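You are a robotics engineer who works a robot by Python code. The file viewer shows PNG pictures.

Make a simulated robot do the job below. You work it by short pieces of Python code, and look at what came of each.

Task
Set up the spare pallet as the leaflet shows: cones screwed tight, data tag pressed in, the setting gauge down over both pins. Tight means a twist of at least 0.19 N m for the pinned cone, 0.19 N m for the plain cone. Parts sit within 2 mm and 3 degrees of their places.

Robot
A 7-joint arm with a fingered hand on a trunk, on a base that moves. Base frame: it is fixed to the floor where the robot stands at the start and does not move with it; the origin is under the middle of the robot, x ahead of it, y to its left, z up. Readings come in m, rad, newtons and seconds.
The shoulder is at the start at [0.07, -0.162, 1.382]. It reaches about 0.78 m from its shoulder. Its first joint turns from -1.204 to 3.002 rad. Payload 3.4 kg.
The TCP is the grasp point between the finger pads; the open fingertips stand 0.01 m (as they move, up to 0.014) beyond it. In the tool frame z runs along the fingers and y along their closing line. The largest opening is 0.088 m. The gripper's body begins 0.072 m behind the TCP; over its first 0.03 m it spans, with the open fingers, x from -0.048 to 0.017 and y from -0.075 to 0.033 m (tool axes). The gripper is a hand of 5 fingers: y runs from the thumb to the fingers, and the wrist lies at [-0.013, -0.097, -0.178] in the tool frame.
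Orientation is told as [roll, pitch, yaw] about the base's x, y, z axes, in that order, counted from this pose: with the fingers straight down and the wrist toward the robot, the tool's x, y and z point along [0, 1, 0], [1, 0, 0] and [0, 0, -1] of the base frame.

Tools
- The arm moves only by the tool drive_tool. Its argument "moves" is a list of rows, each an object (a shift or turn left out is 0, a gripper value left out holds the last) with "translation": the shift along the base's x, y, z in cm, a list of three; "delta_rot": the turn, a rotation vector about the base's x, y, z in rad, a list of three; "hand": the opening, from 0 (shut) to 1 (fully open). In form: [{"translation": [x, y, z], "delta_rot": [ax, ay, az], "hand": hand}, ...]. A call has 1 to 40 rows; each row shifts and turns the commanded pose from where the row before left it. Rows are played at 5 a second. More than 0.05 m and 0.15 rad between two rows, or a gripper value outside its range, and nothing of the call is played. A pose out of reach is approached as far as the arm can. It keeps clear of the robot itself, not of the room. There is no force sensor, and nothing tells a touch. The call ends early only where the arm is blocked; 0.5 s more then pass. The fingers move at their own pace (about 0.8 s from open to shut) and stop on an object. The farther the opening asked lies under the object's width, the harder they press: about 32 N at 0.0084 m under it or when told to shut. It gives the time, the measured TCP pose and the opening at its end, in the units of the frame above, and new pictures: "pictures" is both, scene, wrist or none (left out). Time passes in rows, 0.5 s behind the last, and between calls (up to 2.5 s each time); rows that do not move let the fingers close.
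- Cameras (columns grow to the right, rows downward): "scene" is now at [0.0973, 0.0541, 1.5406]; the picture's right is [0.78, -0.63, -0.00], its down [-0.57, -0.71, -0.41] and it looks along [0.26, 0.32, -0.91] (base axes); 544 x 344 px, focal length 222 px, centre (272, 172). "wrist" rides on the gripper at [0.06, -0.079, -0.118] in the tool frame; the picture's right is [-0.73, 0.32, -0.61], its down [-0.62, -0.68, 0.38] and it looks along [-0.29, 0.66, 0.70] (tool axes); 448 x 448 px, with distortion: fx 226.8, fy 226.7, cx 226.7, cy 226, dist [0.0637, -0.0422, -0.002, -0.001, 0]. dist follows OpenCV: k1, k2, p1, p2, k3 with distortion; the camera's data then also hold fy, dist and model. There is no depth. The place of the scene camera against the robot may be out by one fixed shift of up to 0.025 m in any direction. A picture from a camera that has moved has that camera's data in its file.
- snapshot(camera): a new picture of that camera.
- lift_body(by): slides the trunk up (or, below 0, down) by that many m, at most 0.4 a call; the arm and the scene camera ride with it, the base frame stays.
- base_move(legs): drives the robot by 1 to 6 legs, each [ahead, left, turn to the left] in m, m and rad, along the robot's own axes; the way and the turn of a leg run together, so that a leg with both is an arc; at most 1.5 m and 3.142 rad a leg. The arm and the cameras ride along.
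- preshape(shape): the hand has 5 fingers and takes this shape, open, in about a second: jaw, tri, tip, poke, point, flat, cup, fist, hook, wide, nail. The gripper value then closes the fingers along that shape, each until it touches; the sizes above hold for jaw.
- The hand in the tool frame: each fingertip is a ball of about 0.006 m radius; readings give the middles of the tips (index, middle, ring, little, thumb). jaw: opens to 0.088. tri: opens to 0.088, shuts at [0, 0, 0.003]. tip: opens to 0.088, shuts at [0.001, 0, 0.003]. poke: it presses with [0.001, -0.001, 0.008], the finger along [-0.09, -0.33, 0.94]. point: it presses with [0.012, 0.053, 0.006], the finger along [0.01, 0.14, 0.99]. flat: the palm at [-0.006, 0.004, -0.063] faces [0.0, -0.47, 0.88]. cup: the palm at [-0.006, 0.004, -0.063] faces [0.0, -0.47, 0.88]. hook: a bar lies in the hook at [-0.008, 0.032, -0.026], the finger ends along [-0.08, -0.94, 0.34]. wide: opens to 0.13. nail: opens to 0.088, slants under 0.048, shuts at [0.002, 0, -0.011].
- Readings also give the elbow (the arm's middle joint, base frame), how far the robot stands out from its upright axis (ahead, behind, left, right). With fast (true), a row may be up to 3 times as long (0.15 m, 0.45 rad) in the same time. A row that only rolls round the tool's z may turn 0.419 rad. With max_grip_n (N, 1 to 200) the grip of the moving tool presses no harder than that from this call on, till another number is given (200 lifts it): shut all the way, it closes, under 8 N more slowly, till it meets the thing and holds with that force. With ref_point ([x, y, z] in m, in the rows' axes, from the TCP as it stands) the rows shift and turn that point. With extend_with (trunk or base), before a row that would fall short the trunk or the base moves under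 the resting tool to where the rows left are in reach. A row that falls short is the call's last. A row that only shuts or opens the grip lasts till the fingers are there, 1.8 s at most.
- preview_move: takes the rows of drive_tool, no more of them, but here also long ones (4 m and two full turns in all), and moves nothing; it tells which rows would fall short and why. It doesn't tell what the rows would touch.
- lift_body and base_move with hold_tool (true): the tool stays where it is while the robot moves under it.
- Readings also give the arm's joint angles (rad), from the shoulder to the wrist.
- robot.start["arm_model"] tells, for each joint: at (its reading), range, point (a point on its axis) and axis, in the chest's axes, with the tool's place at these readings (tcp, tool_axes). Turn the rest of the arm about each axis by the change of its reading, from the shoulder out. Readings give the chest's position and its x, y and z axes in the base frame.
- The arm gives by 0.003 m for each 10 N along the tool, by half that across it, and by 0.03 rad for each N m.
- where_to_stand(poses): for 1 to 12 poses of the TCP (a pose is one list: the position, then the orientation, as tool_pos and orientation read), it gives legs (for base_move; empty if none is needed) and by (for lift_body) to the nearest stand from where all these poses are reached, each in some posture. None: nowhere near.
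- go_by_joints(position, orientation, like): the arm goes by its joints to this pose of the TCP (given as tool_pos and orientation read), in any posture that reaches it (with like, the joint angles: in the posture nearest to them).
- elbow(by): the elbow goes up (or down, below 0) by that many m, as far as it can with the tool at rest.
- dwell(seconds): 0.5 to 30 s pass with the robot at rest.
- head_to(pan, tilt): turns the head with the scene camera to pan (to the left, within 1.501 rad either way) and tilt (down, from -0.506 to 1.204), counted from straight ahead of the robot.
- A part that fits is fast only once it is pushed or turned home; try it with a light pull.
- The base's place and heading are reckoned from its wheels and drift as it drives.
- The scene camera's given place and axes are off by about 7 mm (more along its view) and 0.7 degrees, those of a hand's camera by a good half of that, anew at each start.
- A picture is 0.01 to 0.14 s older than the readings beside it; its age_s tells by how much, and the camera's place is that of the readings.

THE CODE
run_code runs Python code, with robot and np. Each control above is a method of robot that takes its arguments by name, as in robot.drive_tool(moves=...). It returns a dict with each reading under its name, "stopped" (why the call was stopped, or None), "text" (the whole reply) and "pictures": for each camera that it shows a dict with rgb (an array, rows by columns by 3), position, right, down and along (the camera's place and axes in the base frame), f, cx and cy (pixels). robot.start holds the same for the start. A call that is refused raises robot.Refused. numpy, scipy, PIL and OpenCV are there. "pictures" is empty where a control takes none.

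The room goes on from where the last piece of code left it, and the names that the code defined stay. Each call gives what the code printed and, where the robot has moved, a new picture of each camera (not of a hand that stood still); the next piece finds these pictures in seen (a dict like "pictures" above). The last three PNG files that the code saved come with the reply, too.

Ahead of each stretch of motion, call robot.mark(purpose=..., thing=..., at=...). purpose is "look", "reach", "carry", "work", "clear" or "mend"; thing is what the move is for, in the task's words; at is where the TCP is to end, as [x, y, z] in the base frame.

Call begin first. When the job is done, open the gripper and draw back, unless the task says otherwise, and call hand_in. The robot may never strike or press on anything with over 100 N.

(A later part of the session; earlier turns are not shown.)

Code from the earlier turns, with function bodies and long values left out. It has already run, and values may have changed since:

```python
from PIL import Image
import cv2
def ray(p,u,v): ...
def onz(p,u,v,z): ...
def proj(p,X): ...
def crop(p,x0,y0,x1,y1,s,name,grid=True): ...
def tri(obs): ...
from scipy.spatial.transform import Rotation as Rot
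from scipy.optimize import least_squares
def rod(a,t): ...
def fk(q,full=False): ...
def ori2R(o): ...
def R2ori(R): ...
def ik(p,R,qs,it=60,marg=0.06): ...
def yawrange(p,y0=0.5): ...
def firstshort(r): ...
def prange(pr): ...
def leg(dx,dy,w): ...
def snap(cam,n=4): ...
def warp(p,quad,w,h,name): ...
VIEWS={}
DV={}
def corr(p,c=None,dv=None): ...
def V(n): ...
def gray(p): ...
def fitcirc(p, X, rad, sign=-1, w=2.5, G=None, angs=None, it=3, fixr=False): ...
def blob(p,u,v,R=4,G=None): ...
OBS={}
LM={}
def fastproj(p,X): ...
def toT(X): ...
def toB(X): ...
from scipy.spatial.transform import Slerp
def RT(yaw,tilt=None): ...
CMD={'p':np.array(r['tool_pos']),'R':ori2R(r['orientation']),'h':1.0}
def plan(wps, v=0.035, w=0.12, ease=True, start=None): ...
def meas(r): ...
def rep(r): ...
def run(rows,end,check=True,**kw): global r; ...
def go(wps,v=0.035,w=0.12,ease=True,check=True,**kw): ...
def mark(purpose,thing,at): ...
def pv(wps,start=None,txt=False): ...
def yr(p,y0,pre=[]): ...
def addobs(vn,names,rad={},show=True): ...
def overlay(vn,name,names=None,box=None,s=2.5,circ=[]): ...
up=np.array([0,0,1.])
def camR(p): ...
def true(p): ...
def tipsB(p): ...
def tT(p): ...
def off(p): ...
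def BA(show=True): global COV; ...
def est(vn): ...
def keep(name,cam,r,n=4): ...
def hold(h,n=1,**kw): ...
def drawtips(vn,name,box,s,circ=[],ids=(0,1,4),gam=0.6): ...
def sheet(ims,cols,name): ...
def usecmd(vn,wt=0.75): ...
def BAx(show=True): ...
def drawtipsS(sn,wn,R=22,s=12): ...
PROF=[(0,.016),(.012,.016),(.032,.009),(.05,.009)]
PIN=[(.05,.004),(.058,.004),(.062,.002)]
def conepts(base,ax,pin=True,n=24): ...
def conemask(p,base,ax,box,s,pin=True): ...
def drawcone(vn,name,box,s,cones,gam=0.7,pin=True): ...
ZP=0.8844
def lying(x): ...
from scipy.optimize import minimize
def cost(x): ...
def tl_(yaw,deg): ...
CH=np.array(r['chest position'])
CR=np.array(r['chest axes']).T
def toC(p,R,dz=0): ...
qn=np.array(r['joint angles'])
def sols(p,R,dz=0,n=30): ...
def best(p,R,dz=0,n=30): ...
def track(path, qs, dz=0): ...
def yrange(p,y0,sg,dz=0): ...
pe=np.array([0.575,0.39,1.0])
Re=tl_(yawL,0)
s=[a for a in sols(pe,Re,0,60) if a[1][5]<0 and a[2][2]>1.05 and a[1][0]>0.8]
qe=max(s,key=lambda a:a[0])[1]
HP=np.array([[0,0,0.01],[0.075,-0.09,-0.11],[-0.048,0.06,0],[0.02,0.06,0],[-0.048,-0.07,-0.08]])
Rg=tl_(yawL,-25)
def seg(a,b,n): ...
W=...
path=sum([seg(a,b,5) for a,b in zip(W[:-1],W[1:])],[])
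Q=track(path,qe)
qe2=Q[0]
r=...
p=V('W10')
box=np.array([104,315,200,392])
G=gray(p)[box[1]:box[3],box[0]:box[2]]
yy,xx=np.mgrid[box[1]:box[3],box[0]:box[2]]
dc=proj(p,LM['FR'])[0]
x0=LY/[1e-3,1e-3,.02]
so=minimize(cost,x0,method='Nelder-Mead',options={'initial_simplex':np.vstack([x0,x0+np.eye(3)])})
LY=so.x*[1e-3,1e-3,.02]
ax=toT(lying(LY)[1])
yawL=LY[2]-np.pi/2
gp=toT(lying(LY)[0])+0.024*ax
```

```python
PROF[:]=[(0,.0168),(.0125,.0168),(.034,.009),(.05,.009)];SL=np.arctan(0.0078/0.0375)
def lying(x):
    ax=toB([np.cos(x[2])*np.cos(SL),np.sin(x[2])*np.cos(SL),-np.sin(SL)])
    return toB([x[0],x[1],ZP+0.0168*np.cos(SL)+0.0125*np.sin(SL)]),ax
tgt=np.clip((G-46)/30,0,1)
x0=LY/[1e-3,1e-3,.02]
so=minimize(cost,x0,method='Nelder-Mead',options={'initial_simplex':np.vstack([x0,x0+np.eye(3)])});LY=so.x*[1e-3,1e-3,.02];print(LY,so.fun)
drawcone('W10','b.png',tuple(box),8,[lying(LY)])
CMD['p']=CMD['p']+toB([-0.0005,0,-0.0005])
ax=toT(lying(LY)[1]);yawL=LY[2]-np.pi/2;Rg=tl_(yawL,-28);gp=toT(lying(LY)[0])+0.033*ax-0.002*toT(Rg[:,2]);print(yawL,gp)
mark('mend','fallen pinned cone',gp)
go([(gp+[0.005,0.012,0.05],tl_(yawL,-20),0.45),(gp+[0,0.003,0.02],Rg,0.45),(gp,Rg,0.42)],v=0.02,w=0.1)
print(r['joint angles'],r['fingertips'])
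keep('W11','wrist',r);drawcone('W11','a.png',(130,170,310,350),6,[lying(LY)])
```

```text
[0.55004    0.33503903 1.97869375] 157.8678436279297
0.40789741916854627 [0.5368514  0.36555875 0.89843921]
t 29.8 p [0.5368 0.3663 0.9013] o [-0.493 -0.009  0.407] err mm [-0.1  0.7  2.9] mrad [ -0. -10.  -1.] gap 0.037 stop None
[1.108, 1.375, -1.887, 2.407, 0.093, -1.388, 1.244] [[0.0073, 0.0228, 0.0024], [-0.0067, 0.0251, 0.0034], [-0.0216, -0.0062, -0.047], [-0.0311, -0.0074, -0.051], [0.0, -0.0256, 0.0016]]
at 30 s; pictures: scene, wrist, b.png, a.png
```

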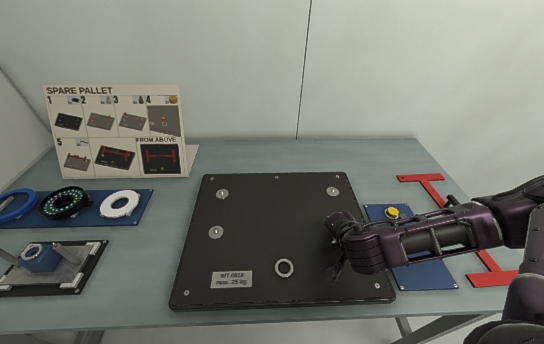

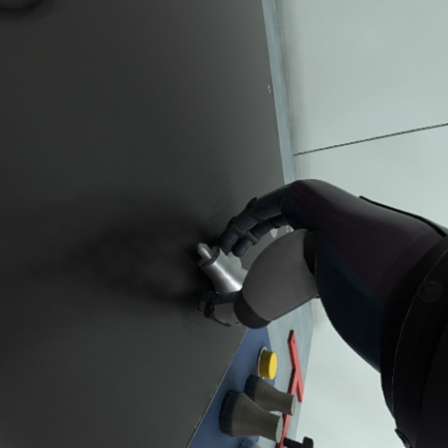

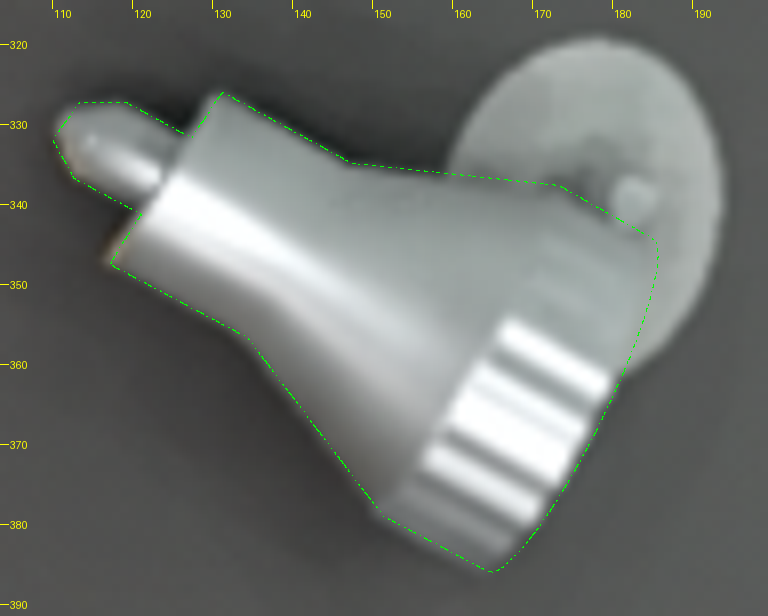

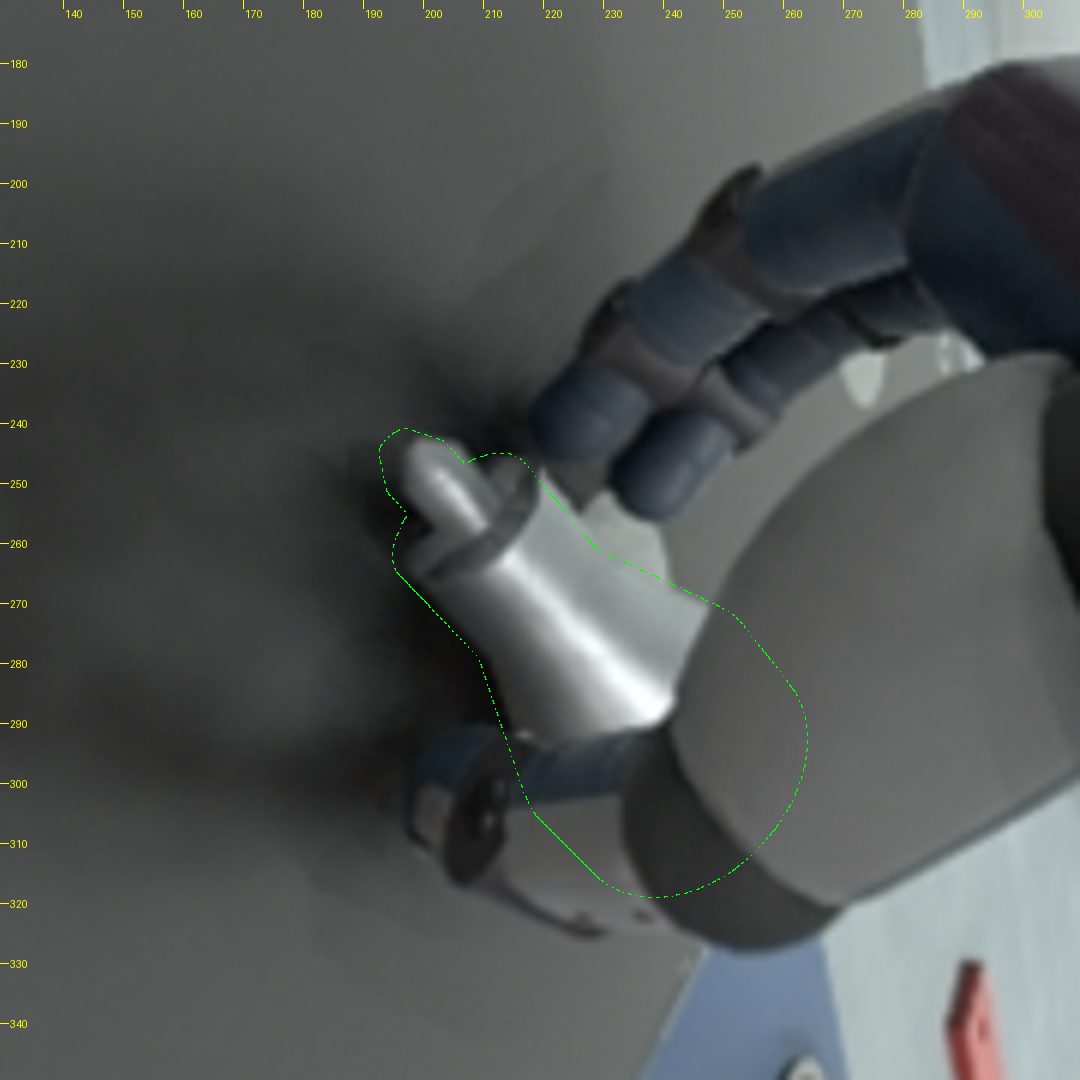

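```python
print(toT(true(VIEWS['W11'])[0]-CMD['p'])*1e3)
usecmd('W11');DV['W11']=np.zeros(6)
im=drawcone('W11','a.png',(180,215,270,325),9,[lying(LY)])
overlay('W11','b.png',names=['sBM','k1','k2','BL','BR'],circ=[(LM['k1'],.009),(LM['k2'],.009),(LM['BL'],.0192)])
x,R=est('W11');b,a=lying(LY);print('axis in tool',(R.T@(b+0.033*a-x)).round(4),(R.T@a).round(3));print(toT(x+VIEWS['W11']['tips']@R.T).round(4))
```

```text
[-0.43217484  1.47665662  1.66082738]
axis in tool [-0.0001 -0.0001  0.0025] [ 0.958 -0.002 -0.285]
[[0.5556 0.3798 0.8934]
 [0.5628 0.369  0.8992]
 [0.5294 0.3663 0.9504]
 [0.5308 0.3599 0.9584]
 [0.5136 0.3551 0.8973]]
at 30 s; pictures: a.png, b.png
```

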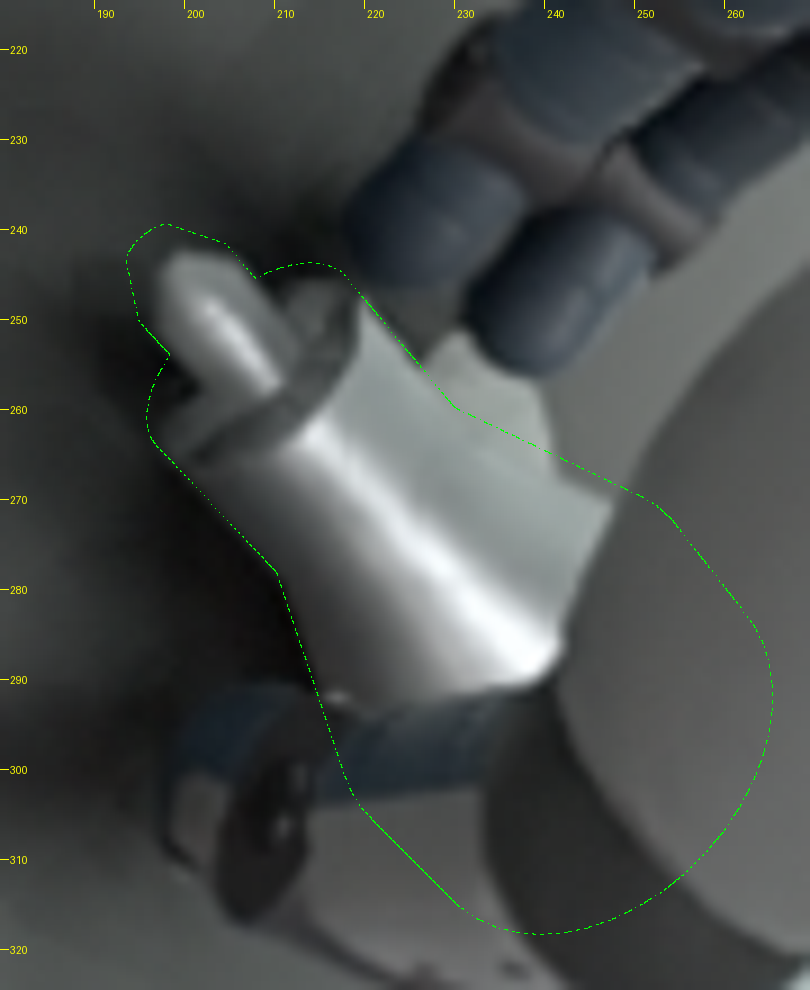

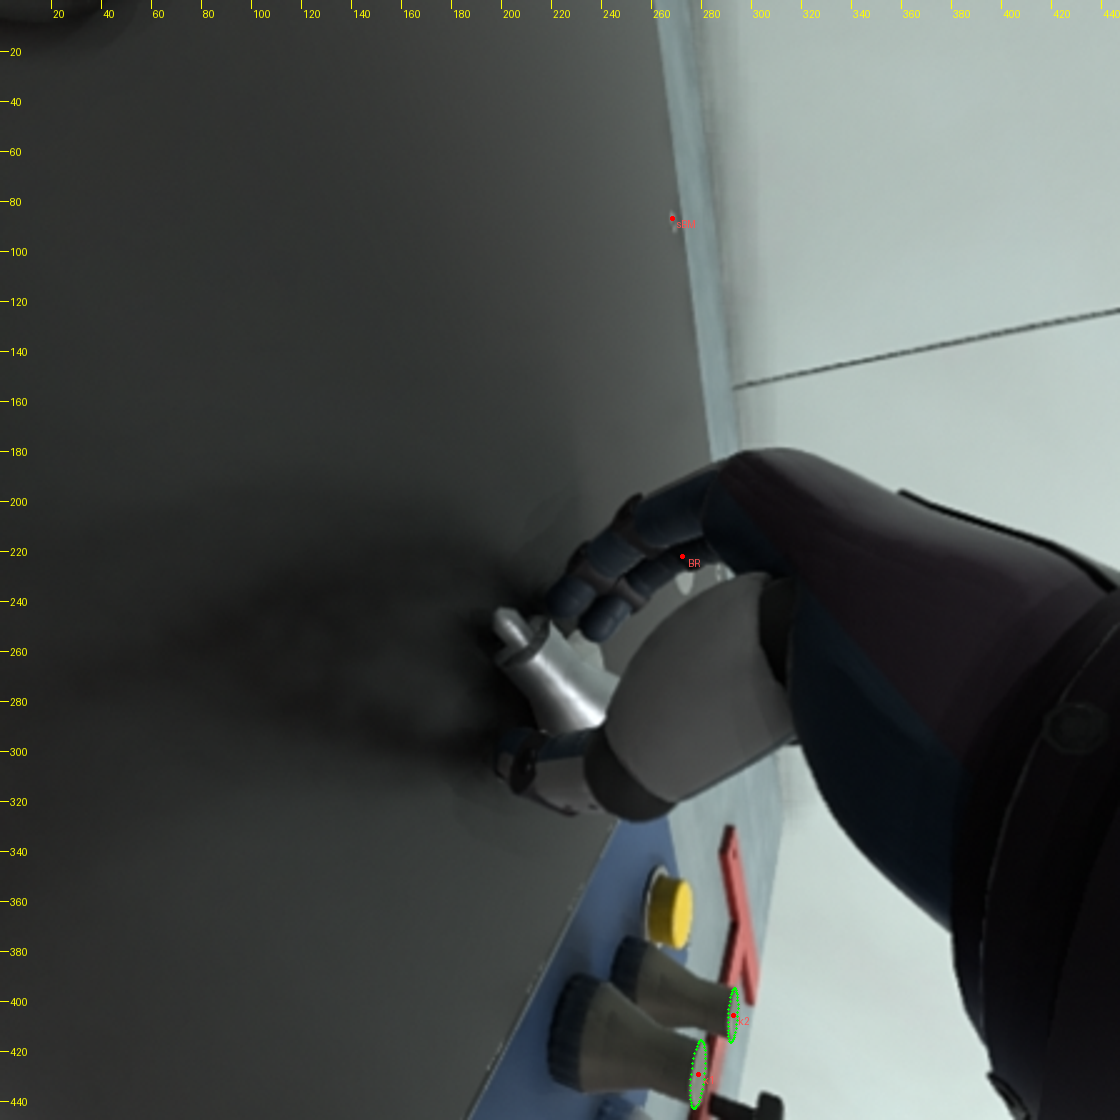

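```python
tg=gp-0.002*ax+[0,0,-0.0012]
rows,end=plan([(tg,Rg,0.33)])
run(rows+[{'hand':0.0}],{**end,'h':0.0},max_grip_n=7)
print(r['fingertips'])
keep('W12','wrist',r);usecmd('W12');DV['W12']=np.zeros(6)
drawcone('W12','a.png',(180,215,270,325),9,[lying(LY)]);drawtips('W12','b.png',(180,215,270,325),9)
```

```text
t 31.1 p [0.5383 0.3643 0.9   ] o [-0.493 -0.009  0.41 ] err mm [0.7 0.5 2.4] mrad [ -0. -10.   2.] gap 0.0228 stop None
[[0.0062, 0.0163, 0.0033], [-0.0084, 0.017, 0.0011], [-0.0206, -0.0062, -0.0535], [-0.03, -0.0066, -0.0586], [0.0021, -0.013, 0.0011]]
at 31 s; pictures: scene, wrist, a.png, b.png
```

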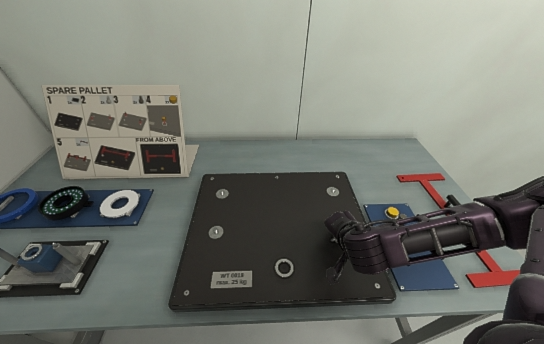

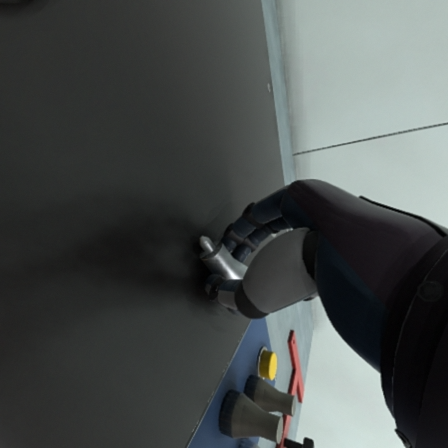

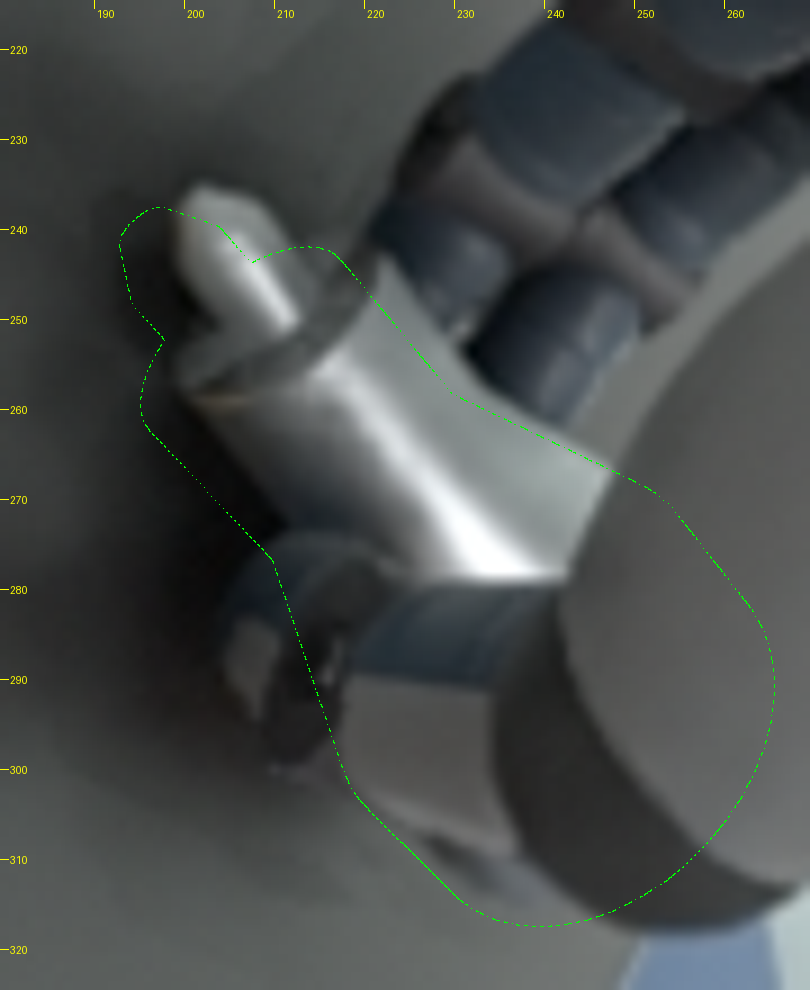

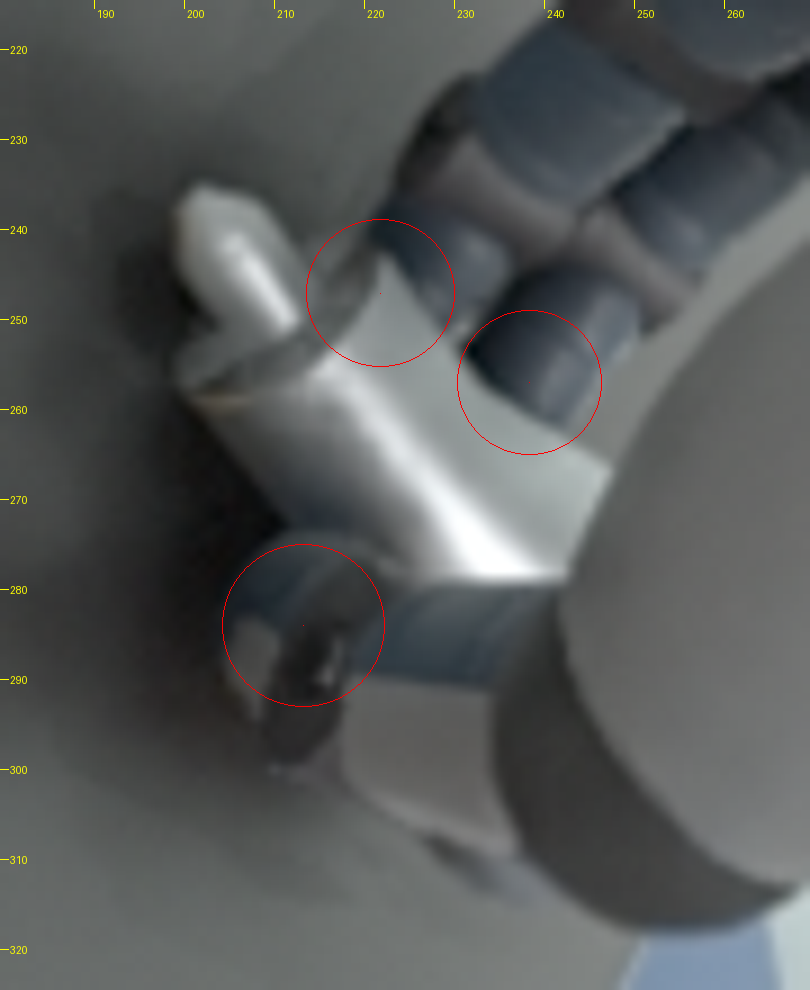

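```python
c0=toT(CMD['p'])
rows,end=plan([(c0+[0.003,0.004,0.012],tl_(yawL,-22),None)],v=0.006,w=0.05)
run([{'hand':0.0}]+rows,end,max_grip_n=16)
print(r['fingertips'])
keep('W13','wrist',r);usecmd('W13');DV['W13']=np.zeros(6)
drawtips('W13','b.png',(180,215,270,325),9)
```

```text
t 32.6 p [0.541  0.3665 0.9098] o [-0.386 -0.003  0.407] err mm [ 0.4 -1.3  0.2] mrad [-1. -4. -1.] gap 0.0184 stop None
[[0.0063, 0.0143, 0.0026], [-0.0071, 0.0146, 0.003], [-0.021, -0.0043, -0.0548], [-0.0305, -0.0051, -0.0583], [0.0017, -0.0113, 0.0024]]
at 33 s; pictures: scene, wrist, b.png
```

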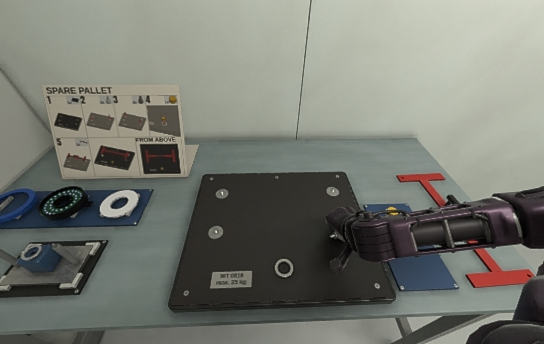

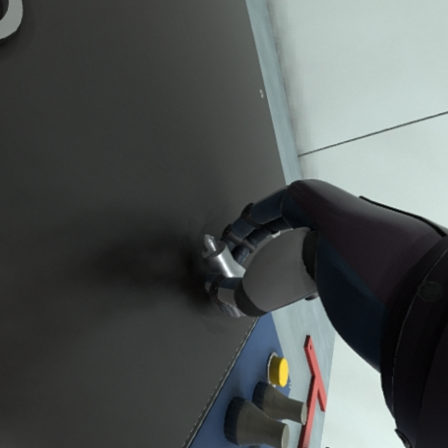

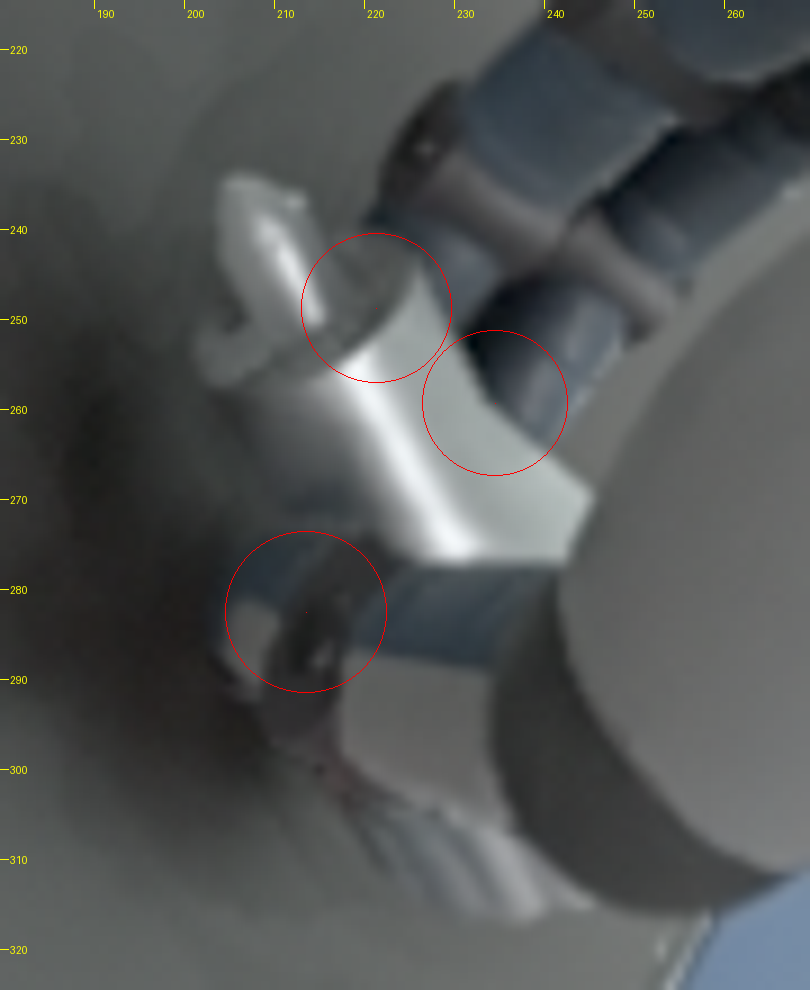

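```python
def toolcam(vn):
    p=corr(VIEWS[vn]);x,R=true(VIEWS[vn]);q={k:v for k,v in p.items()}
    q['position']=R.T@(p['position']-x)
    for k in('right','down','along'):q[k]=R.T@p[k]
    return q
def sdist(p,base,ax,pts,pin=True):
    H=[cv2.convexHull(fastproj(p,sg).astype(np.float32)) for sg in conepts(base,ax,pin,96)]
    return np.array([max(cv2.pointPolygonTest(h,(float(u),float(v)),True) for h in H) for u,v in pts])
def drawp(p,f32,name,box,s,cones,gam=0.7,pin=True):
    p=dict(p);p['rgb']=(255*(f32/255)**gam).clip(0,255).astype(np.uint8)
    im=np.array(crop(p,*box,s,name))
    for base,ax in cones:
        M=conemask(p,base,ax,np.array(box),s,pin);e=cv2.morphologyEx(M,cv2.MORPH_GRADIENT,np.ones((2,2),np.uint8))>0
        yy,xx=np.nonzero(e);k=((yy//4+xx//4)%2==0);im[yy[k],xx[k]]=(0,255,0)
    Image.fromarray(im).save(name);return Image.fromarray(im)
def fitheld(vn,pts,g0,ax0,hg=0.033,sig=(.003,.0007,.003),pin=True):
    p=toolcam(vn);ax0=np.array(ax0,float)/np.linalg.norm(ax0);e1=np.cross(ax0,[0,1,0]);e1/=np.linalg.norm(e1);e2=np.cross(ax0,e1)
    def un(x):
        a=ax0+x[3]*e1*.02+x[4]*e2*.02;a/=np.linalg.norm(a);return np.array(g0)+x[:3]*1e-3-hg*a,a
    so=least_squares(lambda x:np.r_[sdist(p,*un(x),pts,pin)/0.5,x[:3]*1e-3/np.array(sig),x[3:]*.02/0.4],np.zeros(5)+1e-3,diff_step=None,jac=lambda x:np.stack([(np.r_[sdist(p,*un(x+d),pts,pin)/0.5,(x+d)[:3]*1e-3/np.array(sig),(x+d)[3:]*.02/.4]-np.r_[sdist(p,*un(x-d),pts,pin)/0.5,(x-d)[:3]*1e-3/np.array(sig),(x-d)[3:]*.02/.4])/0.2 for d in 0.1*np.eye(5)],1))
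    sd=np.sqrt(np.diag(np.linalg.inv(so.jac.T@so.jac)));b,a=un(so.x)
    print('base',b.round(4),'axis',a.round(3),'grip pt',(b+hg*a).round(4),'sd',sd[:3].round(1),np.degrees(sd[3:]*.02).round(1),'res',(so.fun[:len(pts)]*.5).round(1))
    return b,a
PIN[:]=[(.05,.004),(.058,.004),(.0615,.002)]
pts=[(205.6,233.9),(203.7,241.2),(213.6,237.3),(201.7,253.4),(203.4,257.3),(226.2,244.5),(231.2,254.5),(233.4,258.9),(245.1,269.3),(223.9,311.2),(228.4,315.1),(237.3,316.7),(245,315)]
hb,ha=fitheld('W13',pts,[0,0.0015,0.003],[0.85,0,-0.5])
drawp(toolcam('W13'),VIEWS['W13']['f32'],'a.png',(180,215,280,330),8,[(hb,ha)])
x,R=est('W13');print('alpha',np.degrees(np.arccos(-ha[2])),'world axis',toT(R@ha),'lowest',min(((x+s_@R.T)[:,2]).min() for s_ in conepts(hb,ha))-ZP)
```

```text
base [-0.031   0.0004  0.0169] axis [ 0.903  0.088 -0.421] grip pt [-0.0012  0.0033  0.003 ] sd [0.4 0.6 0.8] [0.9 0.8] res [-0.9  0.6  0.4  0.3  0.9  0.3  0.4  0.4  1.3  0.9  0.4  0.1 -0.1]
alpha 65.11538847629976 world axis [-0.31362834  0.94828368  0.04894219] lowest 0.004326784431250785
at 33 s; pictures: a.png
```

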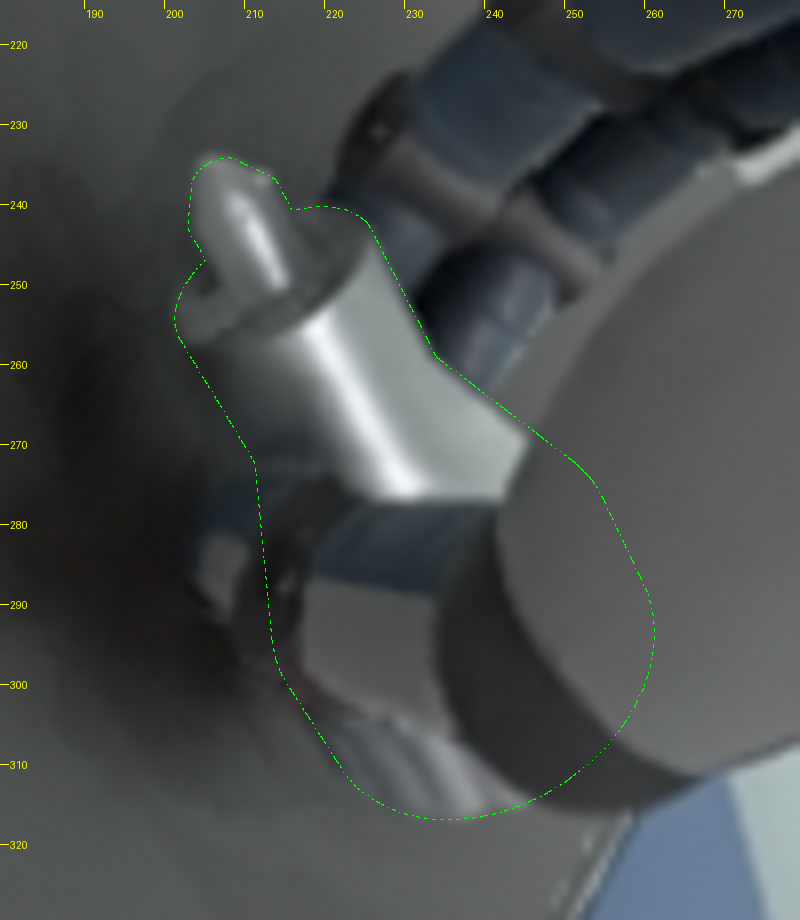

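```python
qn=np.array(r['joint angles']);CH=np.array(r['chest position']);CR=np.array(r['chest axes']).T;print(qn)
HPTS=np.vstack(conepts(hb,ha))
def zfor(R,clear):return ZP+clear-(HPTS@R.T)[:,2].min()
c0=toT(CMD['p'])
def arc(yw,ps,a1,n=8,clear=0.008):
    out=[]
    for t in np.linspace(0,1,n+1)[1:]:
        R=tl_(yawL+(yw-yawL)*t,-22+(a1+22)*t);s=1-(1-t)**2
        out.append((np.r_[c0[:2]+(np.array(ps)-c0[:2])*s,zfor(R,clear+0.006*np.sin(np.pi*min(1,t*1.3)))],R,None))
    return out
for yw,ps in((0.4,[0.59,0.46]),(0.7,[0.58,0.47]),(0.1,[0.59,0.46]),(-0.3,[0.61,0.46])):
    w=arc(yw,ps,56);Q=track([(a,b) for a,b,_ in w],qn);print(yw,ps,len(Q),pv([(a,b) for a,b,_ in w]));print(np.round(Q,2)[1::2])
```

```text
[ 1.143  1.45  -1.847  2.405  0.192 -1.243  1.222]
0.4 [0.59, 0.46] 8 None
[[ 1.03  1.5  -1.54  2.29  0.56 -0.89  1.14]
 [ 0.95  1.5  -1.41  2.11  0.94 -0.54  0.97]
 [ 0.82  1.46 -1.35  1.9   1.85 -0.29  0.23]
 [ 0.26  1.32 -0.77  1.67  2.68 -0.49 -0.5 ]]
0.7 [0.58, 0.47] 8 None
[[ 1.03  1.51 -1.54  2.29  0.58 -0.84  1.06]
 [ 0.96  1.48 -1.42  2.08  1.16 -0.51  0.66]
 [ 0.78  1.39 -1.25  1.81  2.16 -0.5  -0.2 ]
 [ 0.45  1.2  -0.82  1.48  2.5  -0.88 -0.48]]
0.1 [0.59, 0.46] 8 None
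[[ 1.03  1.48 -1.54  2.3   0.52 -0.96  1.23]
 [ 0.93  1.49 -1.4   2.18  0.71 -0.64  1.3 ]
 [ 0.76  1.49 -1.34  2.04  0.74 -0.26  1.46]
 [ 0.04  1.4  -0.68  1.9   0.55  0.08  1.76]]
-0.3 [0.61, 0.46] 8 None
[[ 1.05  1.44 -1.53  2.29  0.52 -1.04  1.32]
 [ 0.93  1.45 -1.39  2.19  0.58 -0.81  1.57]
 [ 0.68  1.44 -1.25  2.13  0.25 -0.57  2.12]
 [ 0.12  1.37 -0.82  2.08 -0.44 -0.53  2.9 ]]
at 33 s; pictures: scene, wrist
```

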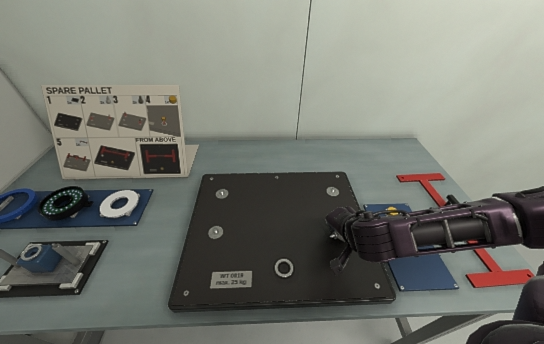

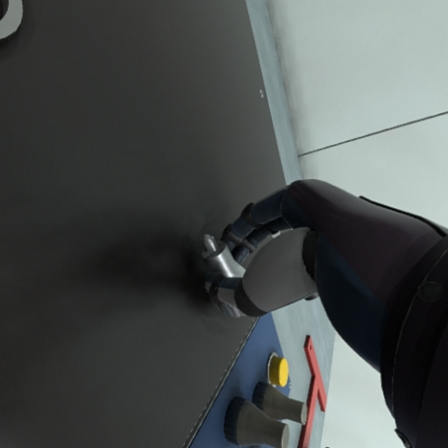

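```python
w=arc(-0.15,[0.60,0.46],54);print([np.round(a[0],3) for a in w])
mark('mend','fallen pinned cone: stand it upright',w[-1][0])
go(w,v=0.02,w=0.11)
print(r['joint angles'],r['fingertips'],r['elbow'])
keep('W14','wrist',r);usecmd('W14');DV['W14']=np.zeros(6)
drawp(toolcam('W14'),VIEWS['W14']['f32'],'a.png',(170,215,280,330),8,[(hb,ha)])
```

```text
[array([0.555, 0.389, 0.921]), array([0.567, 0.408, 0.928]), array([0.577, 0.424, 0.933]), array([0.585, 0.437, 0.935]), array([0.592, 0.447, 0.935]), array([0.596, 0.454, 0.933]), array([0.599, 0.459, 0.932]), array([0.6  , 0.46 , 0.931])]
t 36.4 p [0.6009 0.4581 0.93  ] o [ 0.943  0.002 -0.147] err mm [ 0.9 -1.9 -0.9] mrad [1. 2. 3.] gap 0.0154 stop None
[0.459, 1.447, -1.192, 2.058, -0.574, -0.382, 3.021] [[0.0063, 0.0131, 0.0027], [-0.0079, 0.0143, 0.0022], [-0.021, -0.0043, -0.0548], [-0.0305, -0.0051, -0.0583], [0.0011, -0.0105, 0.0029]] [0.2872, 0.2697, 1.1797]
at 36 s; pictures: scene, wrist, a.png
```

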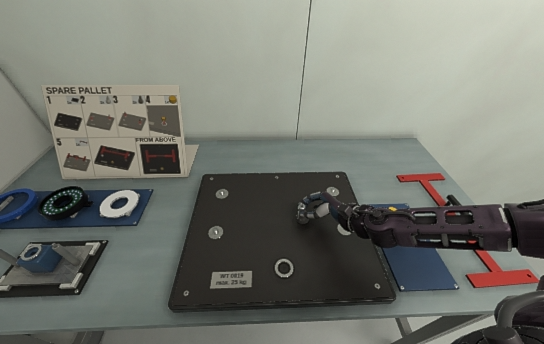

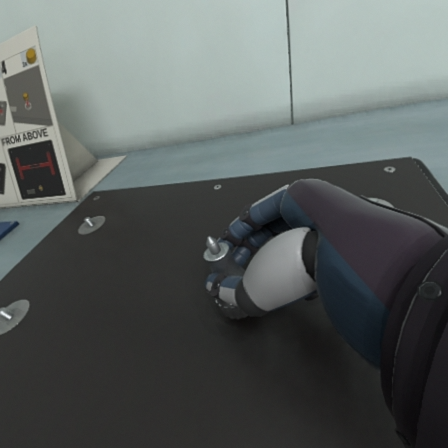

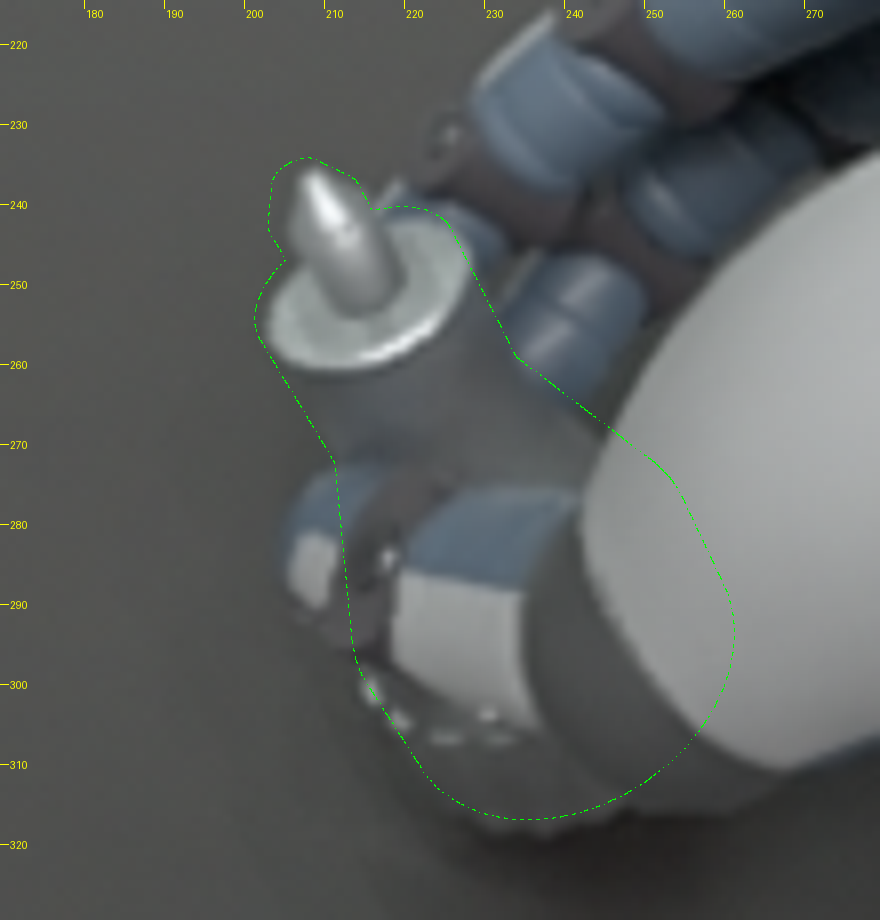

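```python
pts=[(202.7,255),(228.2,247.5),(222,241.8),(208.5,235.3),(205.5,243),(215.3,240),(222,313),(228,317),(237,318.6),(245,317.3),(208.5,265),(231,254)]
hb,ha=fitheld('W14',pts,[0,0.002,0.003],ha)
x,R=est('W14');low=min(((x+s_@R.T)[:,2]).min() for s_ in conepts(hb,ha))-ZP;wa=toT(R@ha);print('world axis',wa,'tilt',np.degrees(np.arccos(wa[2])),'lowest',low,'base',toT(x+R@hb))
assert wa[2]>0.95 and 0<low<0.014
c0=toT(CMD['p']);Rc=CMD['R']
rows,end=plan([(c0-[0,0,low+0.0005],Rc,None)],v=0.004)
rows+=[{'hand':0.0},{'hand':0.25},{'hand':0.4},{'hand':0.55}]
run(rows,{**end,'h':0.55})
keep('W15','wrist',r);usecmd('W15');DV['W15']=np.zeros(6);crop(VIEWS['W15'],170,215,280,330,8,'a.png')
```

```text
base [-0.0319 -0.0007  0.0175] axis [ 0.896  0.105 -0.432] grip pt [-0.0024  0.0028  0.0033] sd [0.5 0.6 0.9] [0.9 0.8] res [ 0.1  0.3 -0.1 -0.4  0.8  1.  -0.4  0.3  0.2 -0.3  1.1  0.6]
world axis [0.13402802 0.16138229 0.97774856] tilt 12.10947481772884 lowest 0.006802719371177046 base [0.59860534 0.45545365 0.89470962]
t 39.2 p [0.6007 0.4596 0.9232] o [ 0.943  0.    -0.147] err mm [ 0.7 -0.4 -0.4] mrad [ 1. -0.  3.] gap 0.0462 stop None
at 39 s; pictures: scene, wrist, a.png
```

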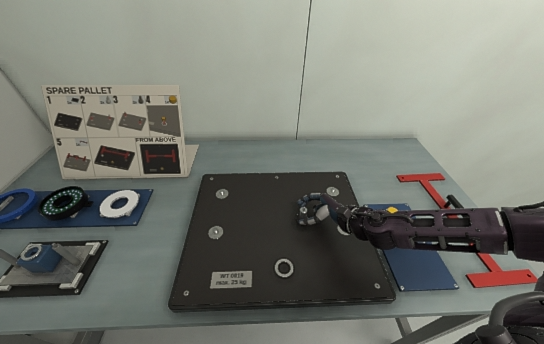

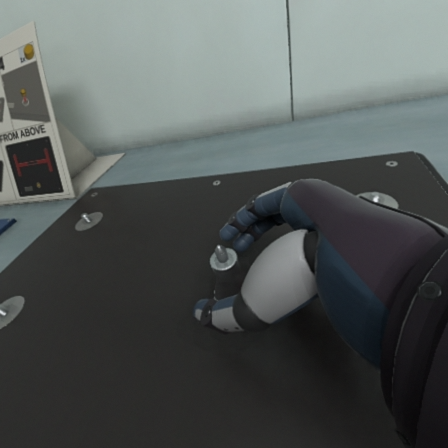

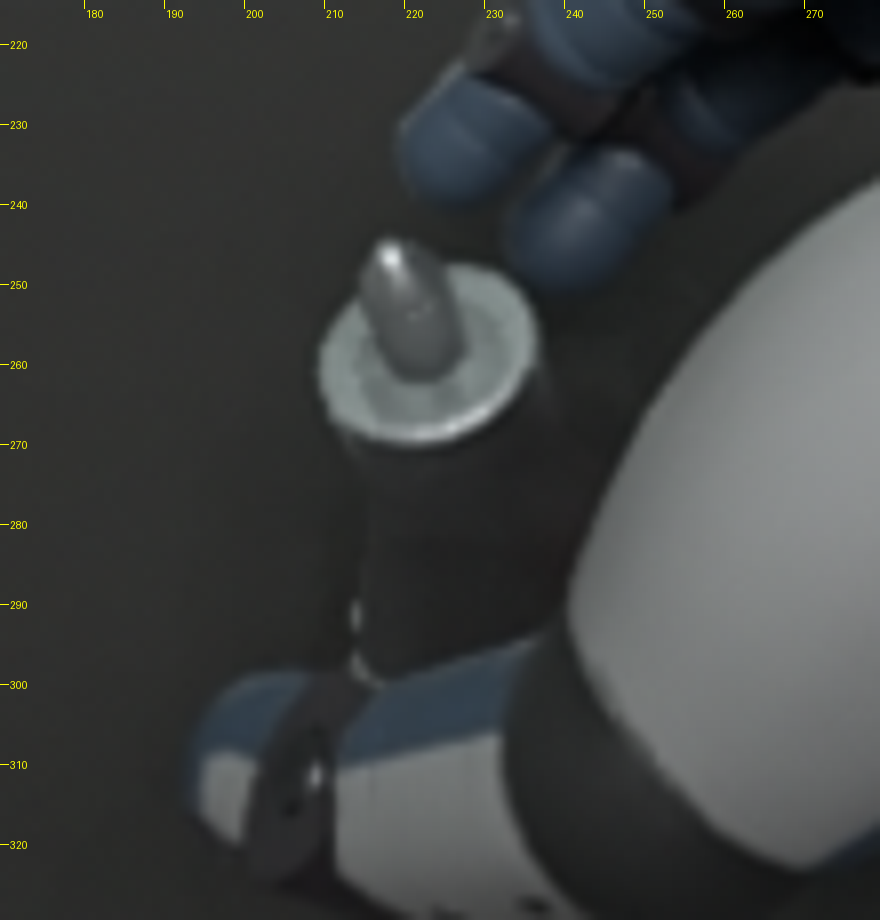

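```python
addobs('W15',['BL','sBL','sBM','sBR'])
for k in list(OBS):
    if k[0]=='W15':OBS[k]=(OBS[k][0],OBS[k][1]*0.7)
BA(False);print('est-cmd',toT(est('W15')[0]-CMD['p'])*1e3,DV['W15']*1e3)
p=V('W15');f=fitcirc(p,onz(p,222.5,258.5,ZP+0.05),0.009,w=3);print(toT(f['X']),f['r'],f['rms'],f['n'])
C=toT(f['X']);C[2]=ZP
c0=toT(CMD['p'])
w=[(np.r_[C[:2]+[0,-0.001],ZP+0.042],tl_(0.05,32),0.62),(np.r_[C[:2],ZP+0.04],tl_(0.3,10),0.62),(np.r_[C[:2],ZP+0.028],RT(0.45),0.62)]
print(pv([(a,b) for a,b,_ in w]+[(C+[0,0,0.01],0.45)],txt=True))
mark('mend','pinned cone: grip it by its foot',C+[0,0,0.01])
go(w,v=0.02,w=0.12);print(r['joint angles'],r['fingertips'])
keep('W16','wrist',r);usecmd('W16');DV['W16']=np.zeros(6)
drawcone('W16','a.png',(160,200,290,340),7,[(toB(C),up)])
```

```text
W15 BL [ 90.  220.2] -> [ 88.68 220.52] r 0.0194 0.11 69
W15 sBL [ 94.9 193.9] -> [ 93.83 193.76]
W15 sBM [217.3 182.1] -> [216.2  182.44]
W15 sBR [392.4 162.9] -> [391.43 163.27]
cost 56.1 dof 224 wrist [ 0.1 -0.9 -2.8 -5.  -1.3  5.7] +- [0.4 0.3 0.9 1.4 1.9 1.5]
est-cmd [ 0.38983767 -0.3444326  -0.11494421] [ 0.51653782 -0.12833025 -0.12705096 -1.04922274 -0.49483141 -0.80872955]
[0.60073143 0.45731487 0.9344    ] 0.00907627450739167 0.12350038606580335 62
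(None, 'every row is in reach\nfingertips at the last pose, as now bent (base frame): [[0.411, 0.67, 0.891], [0.422, 0.66, 0.89], [0.407, 0.624, 0.941], [0.413, 0.618, 0.946], [0.376, 0.621, 0.892]]')
t 41.9 p [0.6019 0.4584 0.9133] o [-0.001  0.     0.446] err mm [1.2 1.1 0.9] mrad [-1. -0. -4.] gap 0.0528 stop None
[1.016, 1.293, -1.466, 2.119, 0.621, -0.895, 1.079] [[0.0087, 0.0336, 0.0034], [-0.0074, 0.0324, 0.0035], [-0.0206, -0.0054, -0.047], [-0.03, -0.0071, -0.0519], [-0.0006, -0.0342, 0.0014]]
at 42 s; pictures: scene, wrist, a.png
```

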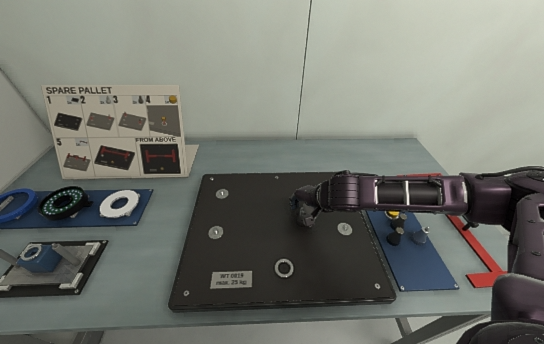

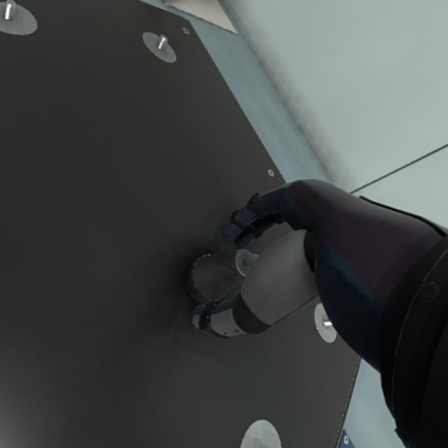

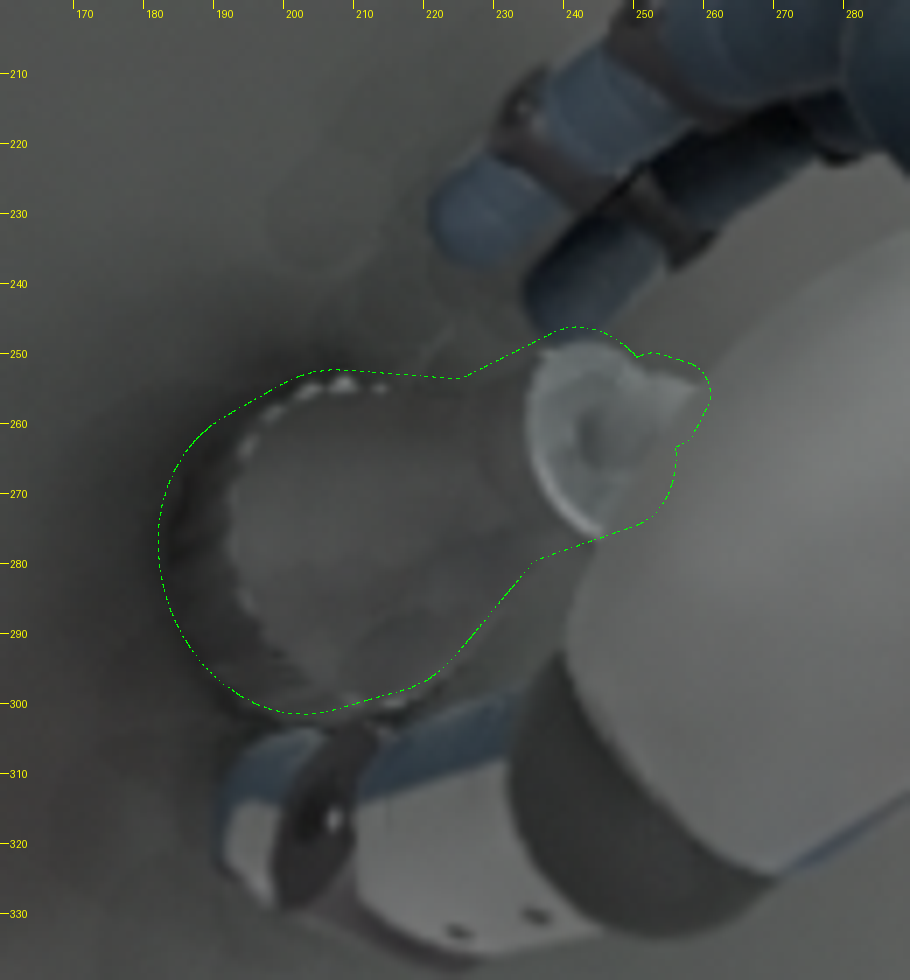

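```python
addobs('W16',['FL','BL','sBL','sBM','FR'])
for k in list(OBS):
    if k[0]=='W16':OBS[k]=(OBS[k][0],OBS[k][1]*0.7)
LM['c1']=toB(C+[0,0,0.05]);OBS['W15','c1']=(f['uv'],0.2)
BA(False);p=V('W16')
def visang(p,X,rad,fn):
    A=np.linspace(0,2*np.pi,90,endpoint=False);uv=proj(p,X+rad*np.stack([np.cos(A),np.sin(A),0*A],1));return A[fn(uv[:,0],uv[:,1])]
f2=fitcirc(p,LM['c1'],0.009,w=3,fixr=True,angs=visang(p,LM['c1'],.009,lambda u,v:(u<246)&(v<276)));print(toT(f2['X']),f2['rms'],f2['n'])
OBS['W16','c1']=(f2['uv'],0.3);BA()
print('est-cmd',toT(est('W16')[0]-CMD['p'])*1e3)
drawcone('W16','a.png',(160,200,290,340),7,[(LM['c1']-0.05*up,up)])
```

```text
W16 FL [ 8.5 15.2] -> [ 7.55 16.03] r 0.0192 0.06 37
W16 BL [159.9  46.4] -> [159.65  47.05] r 0.019 0.12 67
W16 sBL [185.8  29.9] -> [185.61  30.57]
W16 sBM [270.3 171.9] -> [270.43 172.38]
FR out
cost 58.9 dof 232 wrist [ 0.2 -0.9 -2.8 -4.8 -1.6  5.8] +- [0.4 0.3 0.9 1.4 1.8 1.4]
[0.62897709 0.47056895 0.9       ] 0.3399472851572127 55
cost 59.2 dof 234 wrist [ 0.1 -0.9 -2.8 -4.9 -1.3  6. ] +- [0.3 0.3 0.9 1.4 1.7 1.4]
W10 rms 0.09 dv [-0.7 -0.3 -0.7  1.5  0.8 -3. ] []
W15 rms 0.09 dv [ 0.5 -0.2 -0.  -1.4 -0.5 -0.7] []
W16 rms 0.1 dv [ 0.2  0.4 -0.1  1.7  0.3 -0.3] []
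W3 rms 0.06 dv [-0.8  0.1  0.5 -0.2  0.4  1. ] []
W4 rms 0.04 dv [ 0.  -0.   0.5 -1.4 -0.8  1.7] []
W5 rms 0.16 dv [ 0.2 -0.  -0.4  1.  -0.1  1.6] []
W6 rms 0.11 dv [0.1 0.4 0.3 0.3 1.  0.4] []
W7 rms 0.12 dv [-0.1  0.2 -0.  -0.6  0.   0.5] []
W8 rms 0.06 dv [-0.2 -0.3 -0.2 -0.1  0.8 -0. ] []
W9 rms 0.1 dv [-0.4 -0.5  0.4  0.3 -0.3 -1.5] []
BL [0.7094 0.6893 0.8852] [1. 1. 1.]
BR [0.7049 0.3417 0.8852] [1.2 0.4 1. ]
FL [0.5739 0.6909 0.8852] [0.8 0.8 1. ]
FR [0.5691 0.3432 0.8851] [0.9 0.3 1. ]
c1 [0.6263 0.4707 0.9026] [1.  0.7 1.2]
k1 [0.5397 0.2152 0.9147] [1.  0.4 1. ]
k2 [0.5817 0.1847 0.9145] [1.1 0.5 1. ]
p1 [0.484  0.1964 0.9146] [1.  0.5 1. ]
p2 [0.5386 0.1472 0.9146] [1.2 0.9 1. ]
sock [0.4679 0.5182 0.8917] [2.  0.7 5.1]
est-cmd [ 0.18746402  0.85972779 -0.12642585]
at 42 s; pictures: a.png
```

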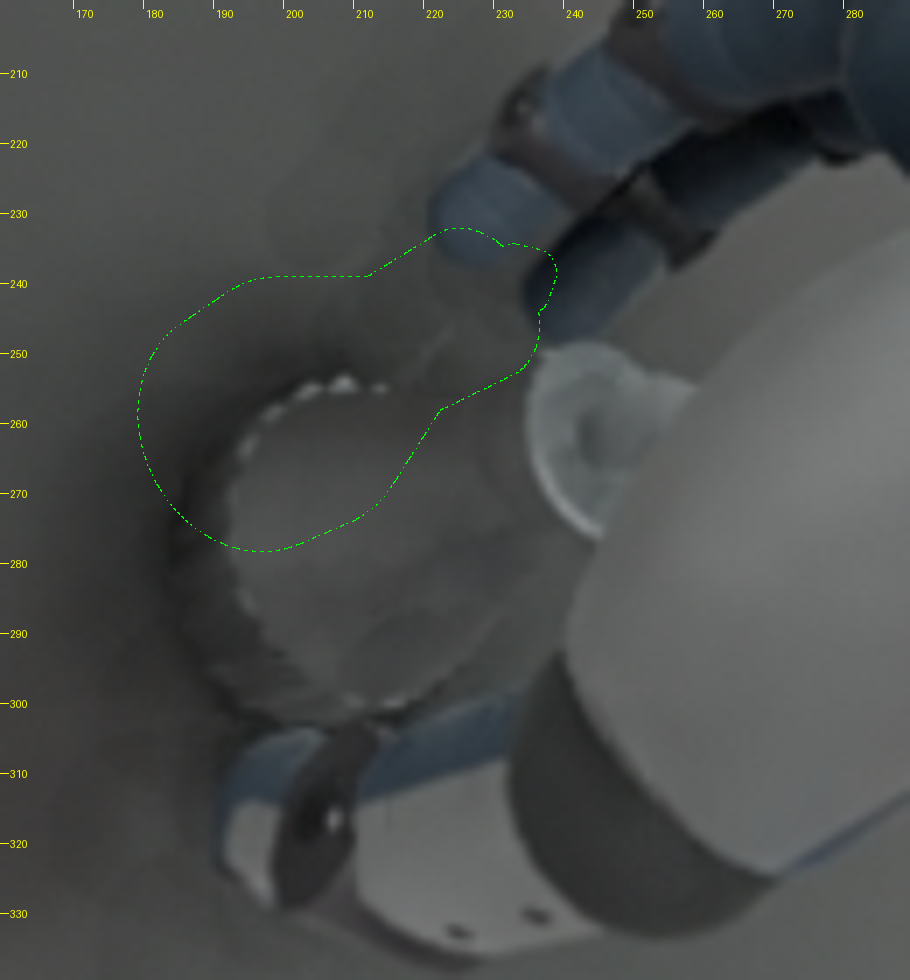

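```python
p=V('W16');X0=toB([C[0],C[1],0.935])
f2=fitcirc(p,X0,0.009,w=3,fixr=True,angs=visang(p,X0,.009,lambda u,v:(u<246)&(v<276)));print(toT(f2['X']),f2['rms'],f2['n'])
OBS['W16','c1']=(f2['uv'],0.3);LM['c1']=X0;BA(False);print(toT(LM['c1']),toT(LM['FL']))
print('est-cmd',toT(est('W16')[0]-CMD['p'])*1e3)
drawcone('W16','a.png',(160,200,290,340),7,[(LM['c1']-0.05*up,up)])
```

```text
[0.59996536 0.45644728 0.935     ] 0.11863089076185697 44
cost 59.1 dof 234 wrist [ 0.2 -0.9 -2.8 -4.7 -1.9  5.7] +- [0.3 0.3 0.9 1.4 1.7 1.4]
[0.59942228 0.45659811 0.93579947] [0.57372584 0.69086471 0.88520622]
est-cmd [ 0.27169554  0.87127814 -0.03467775]
at 42 s; pictures: a.png
```

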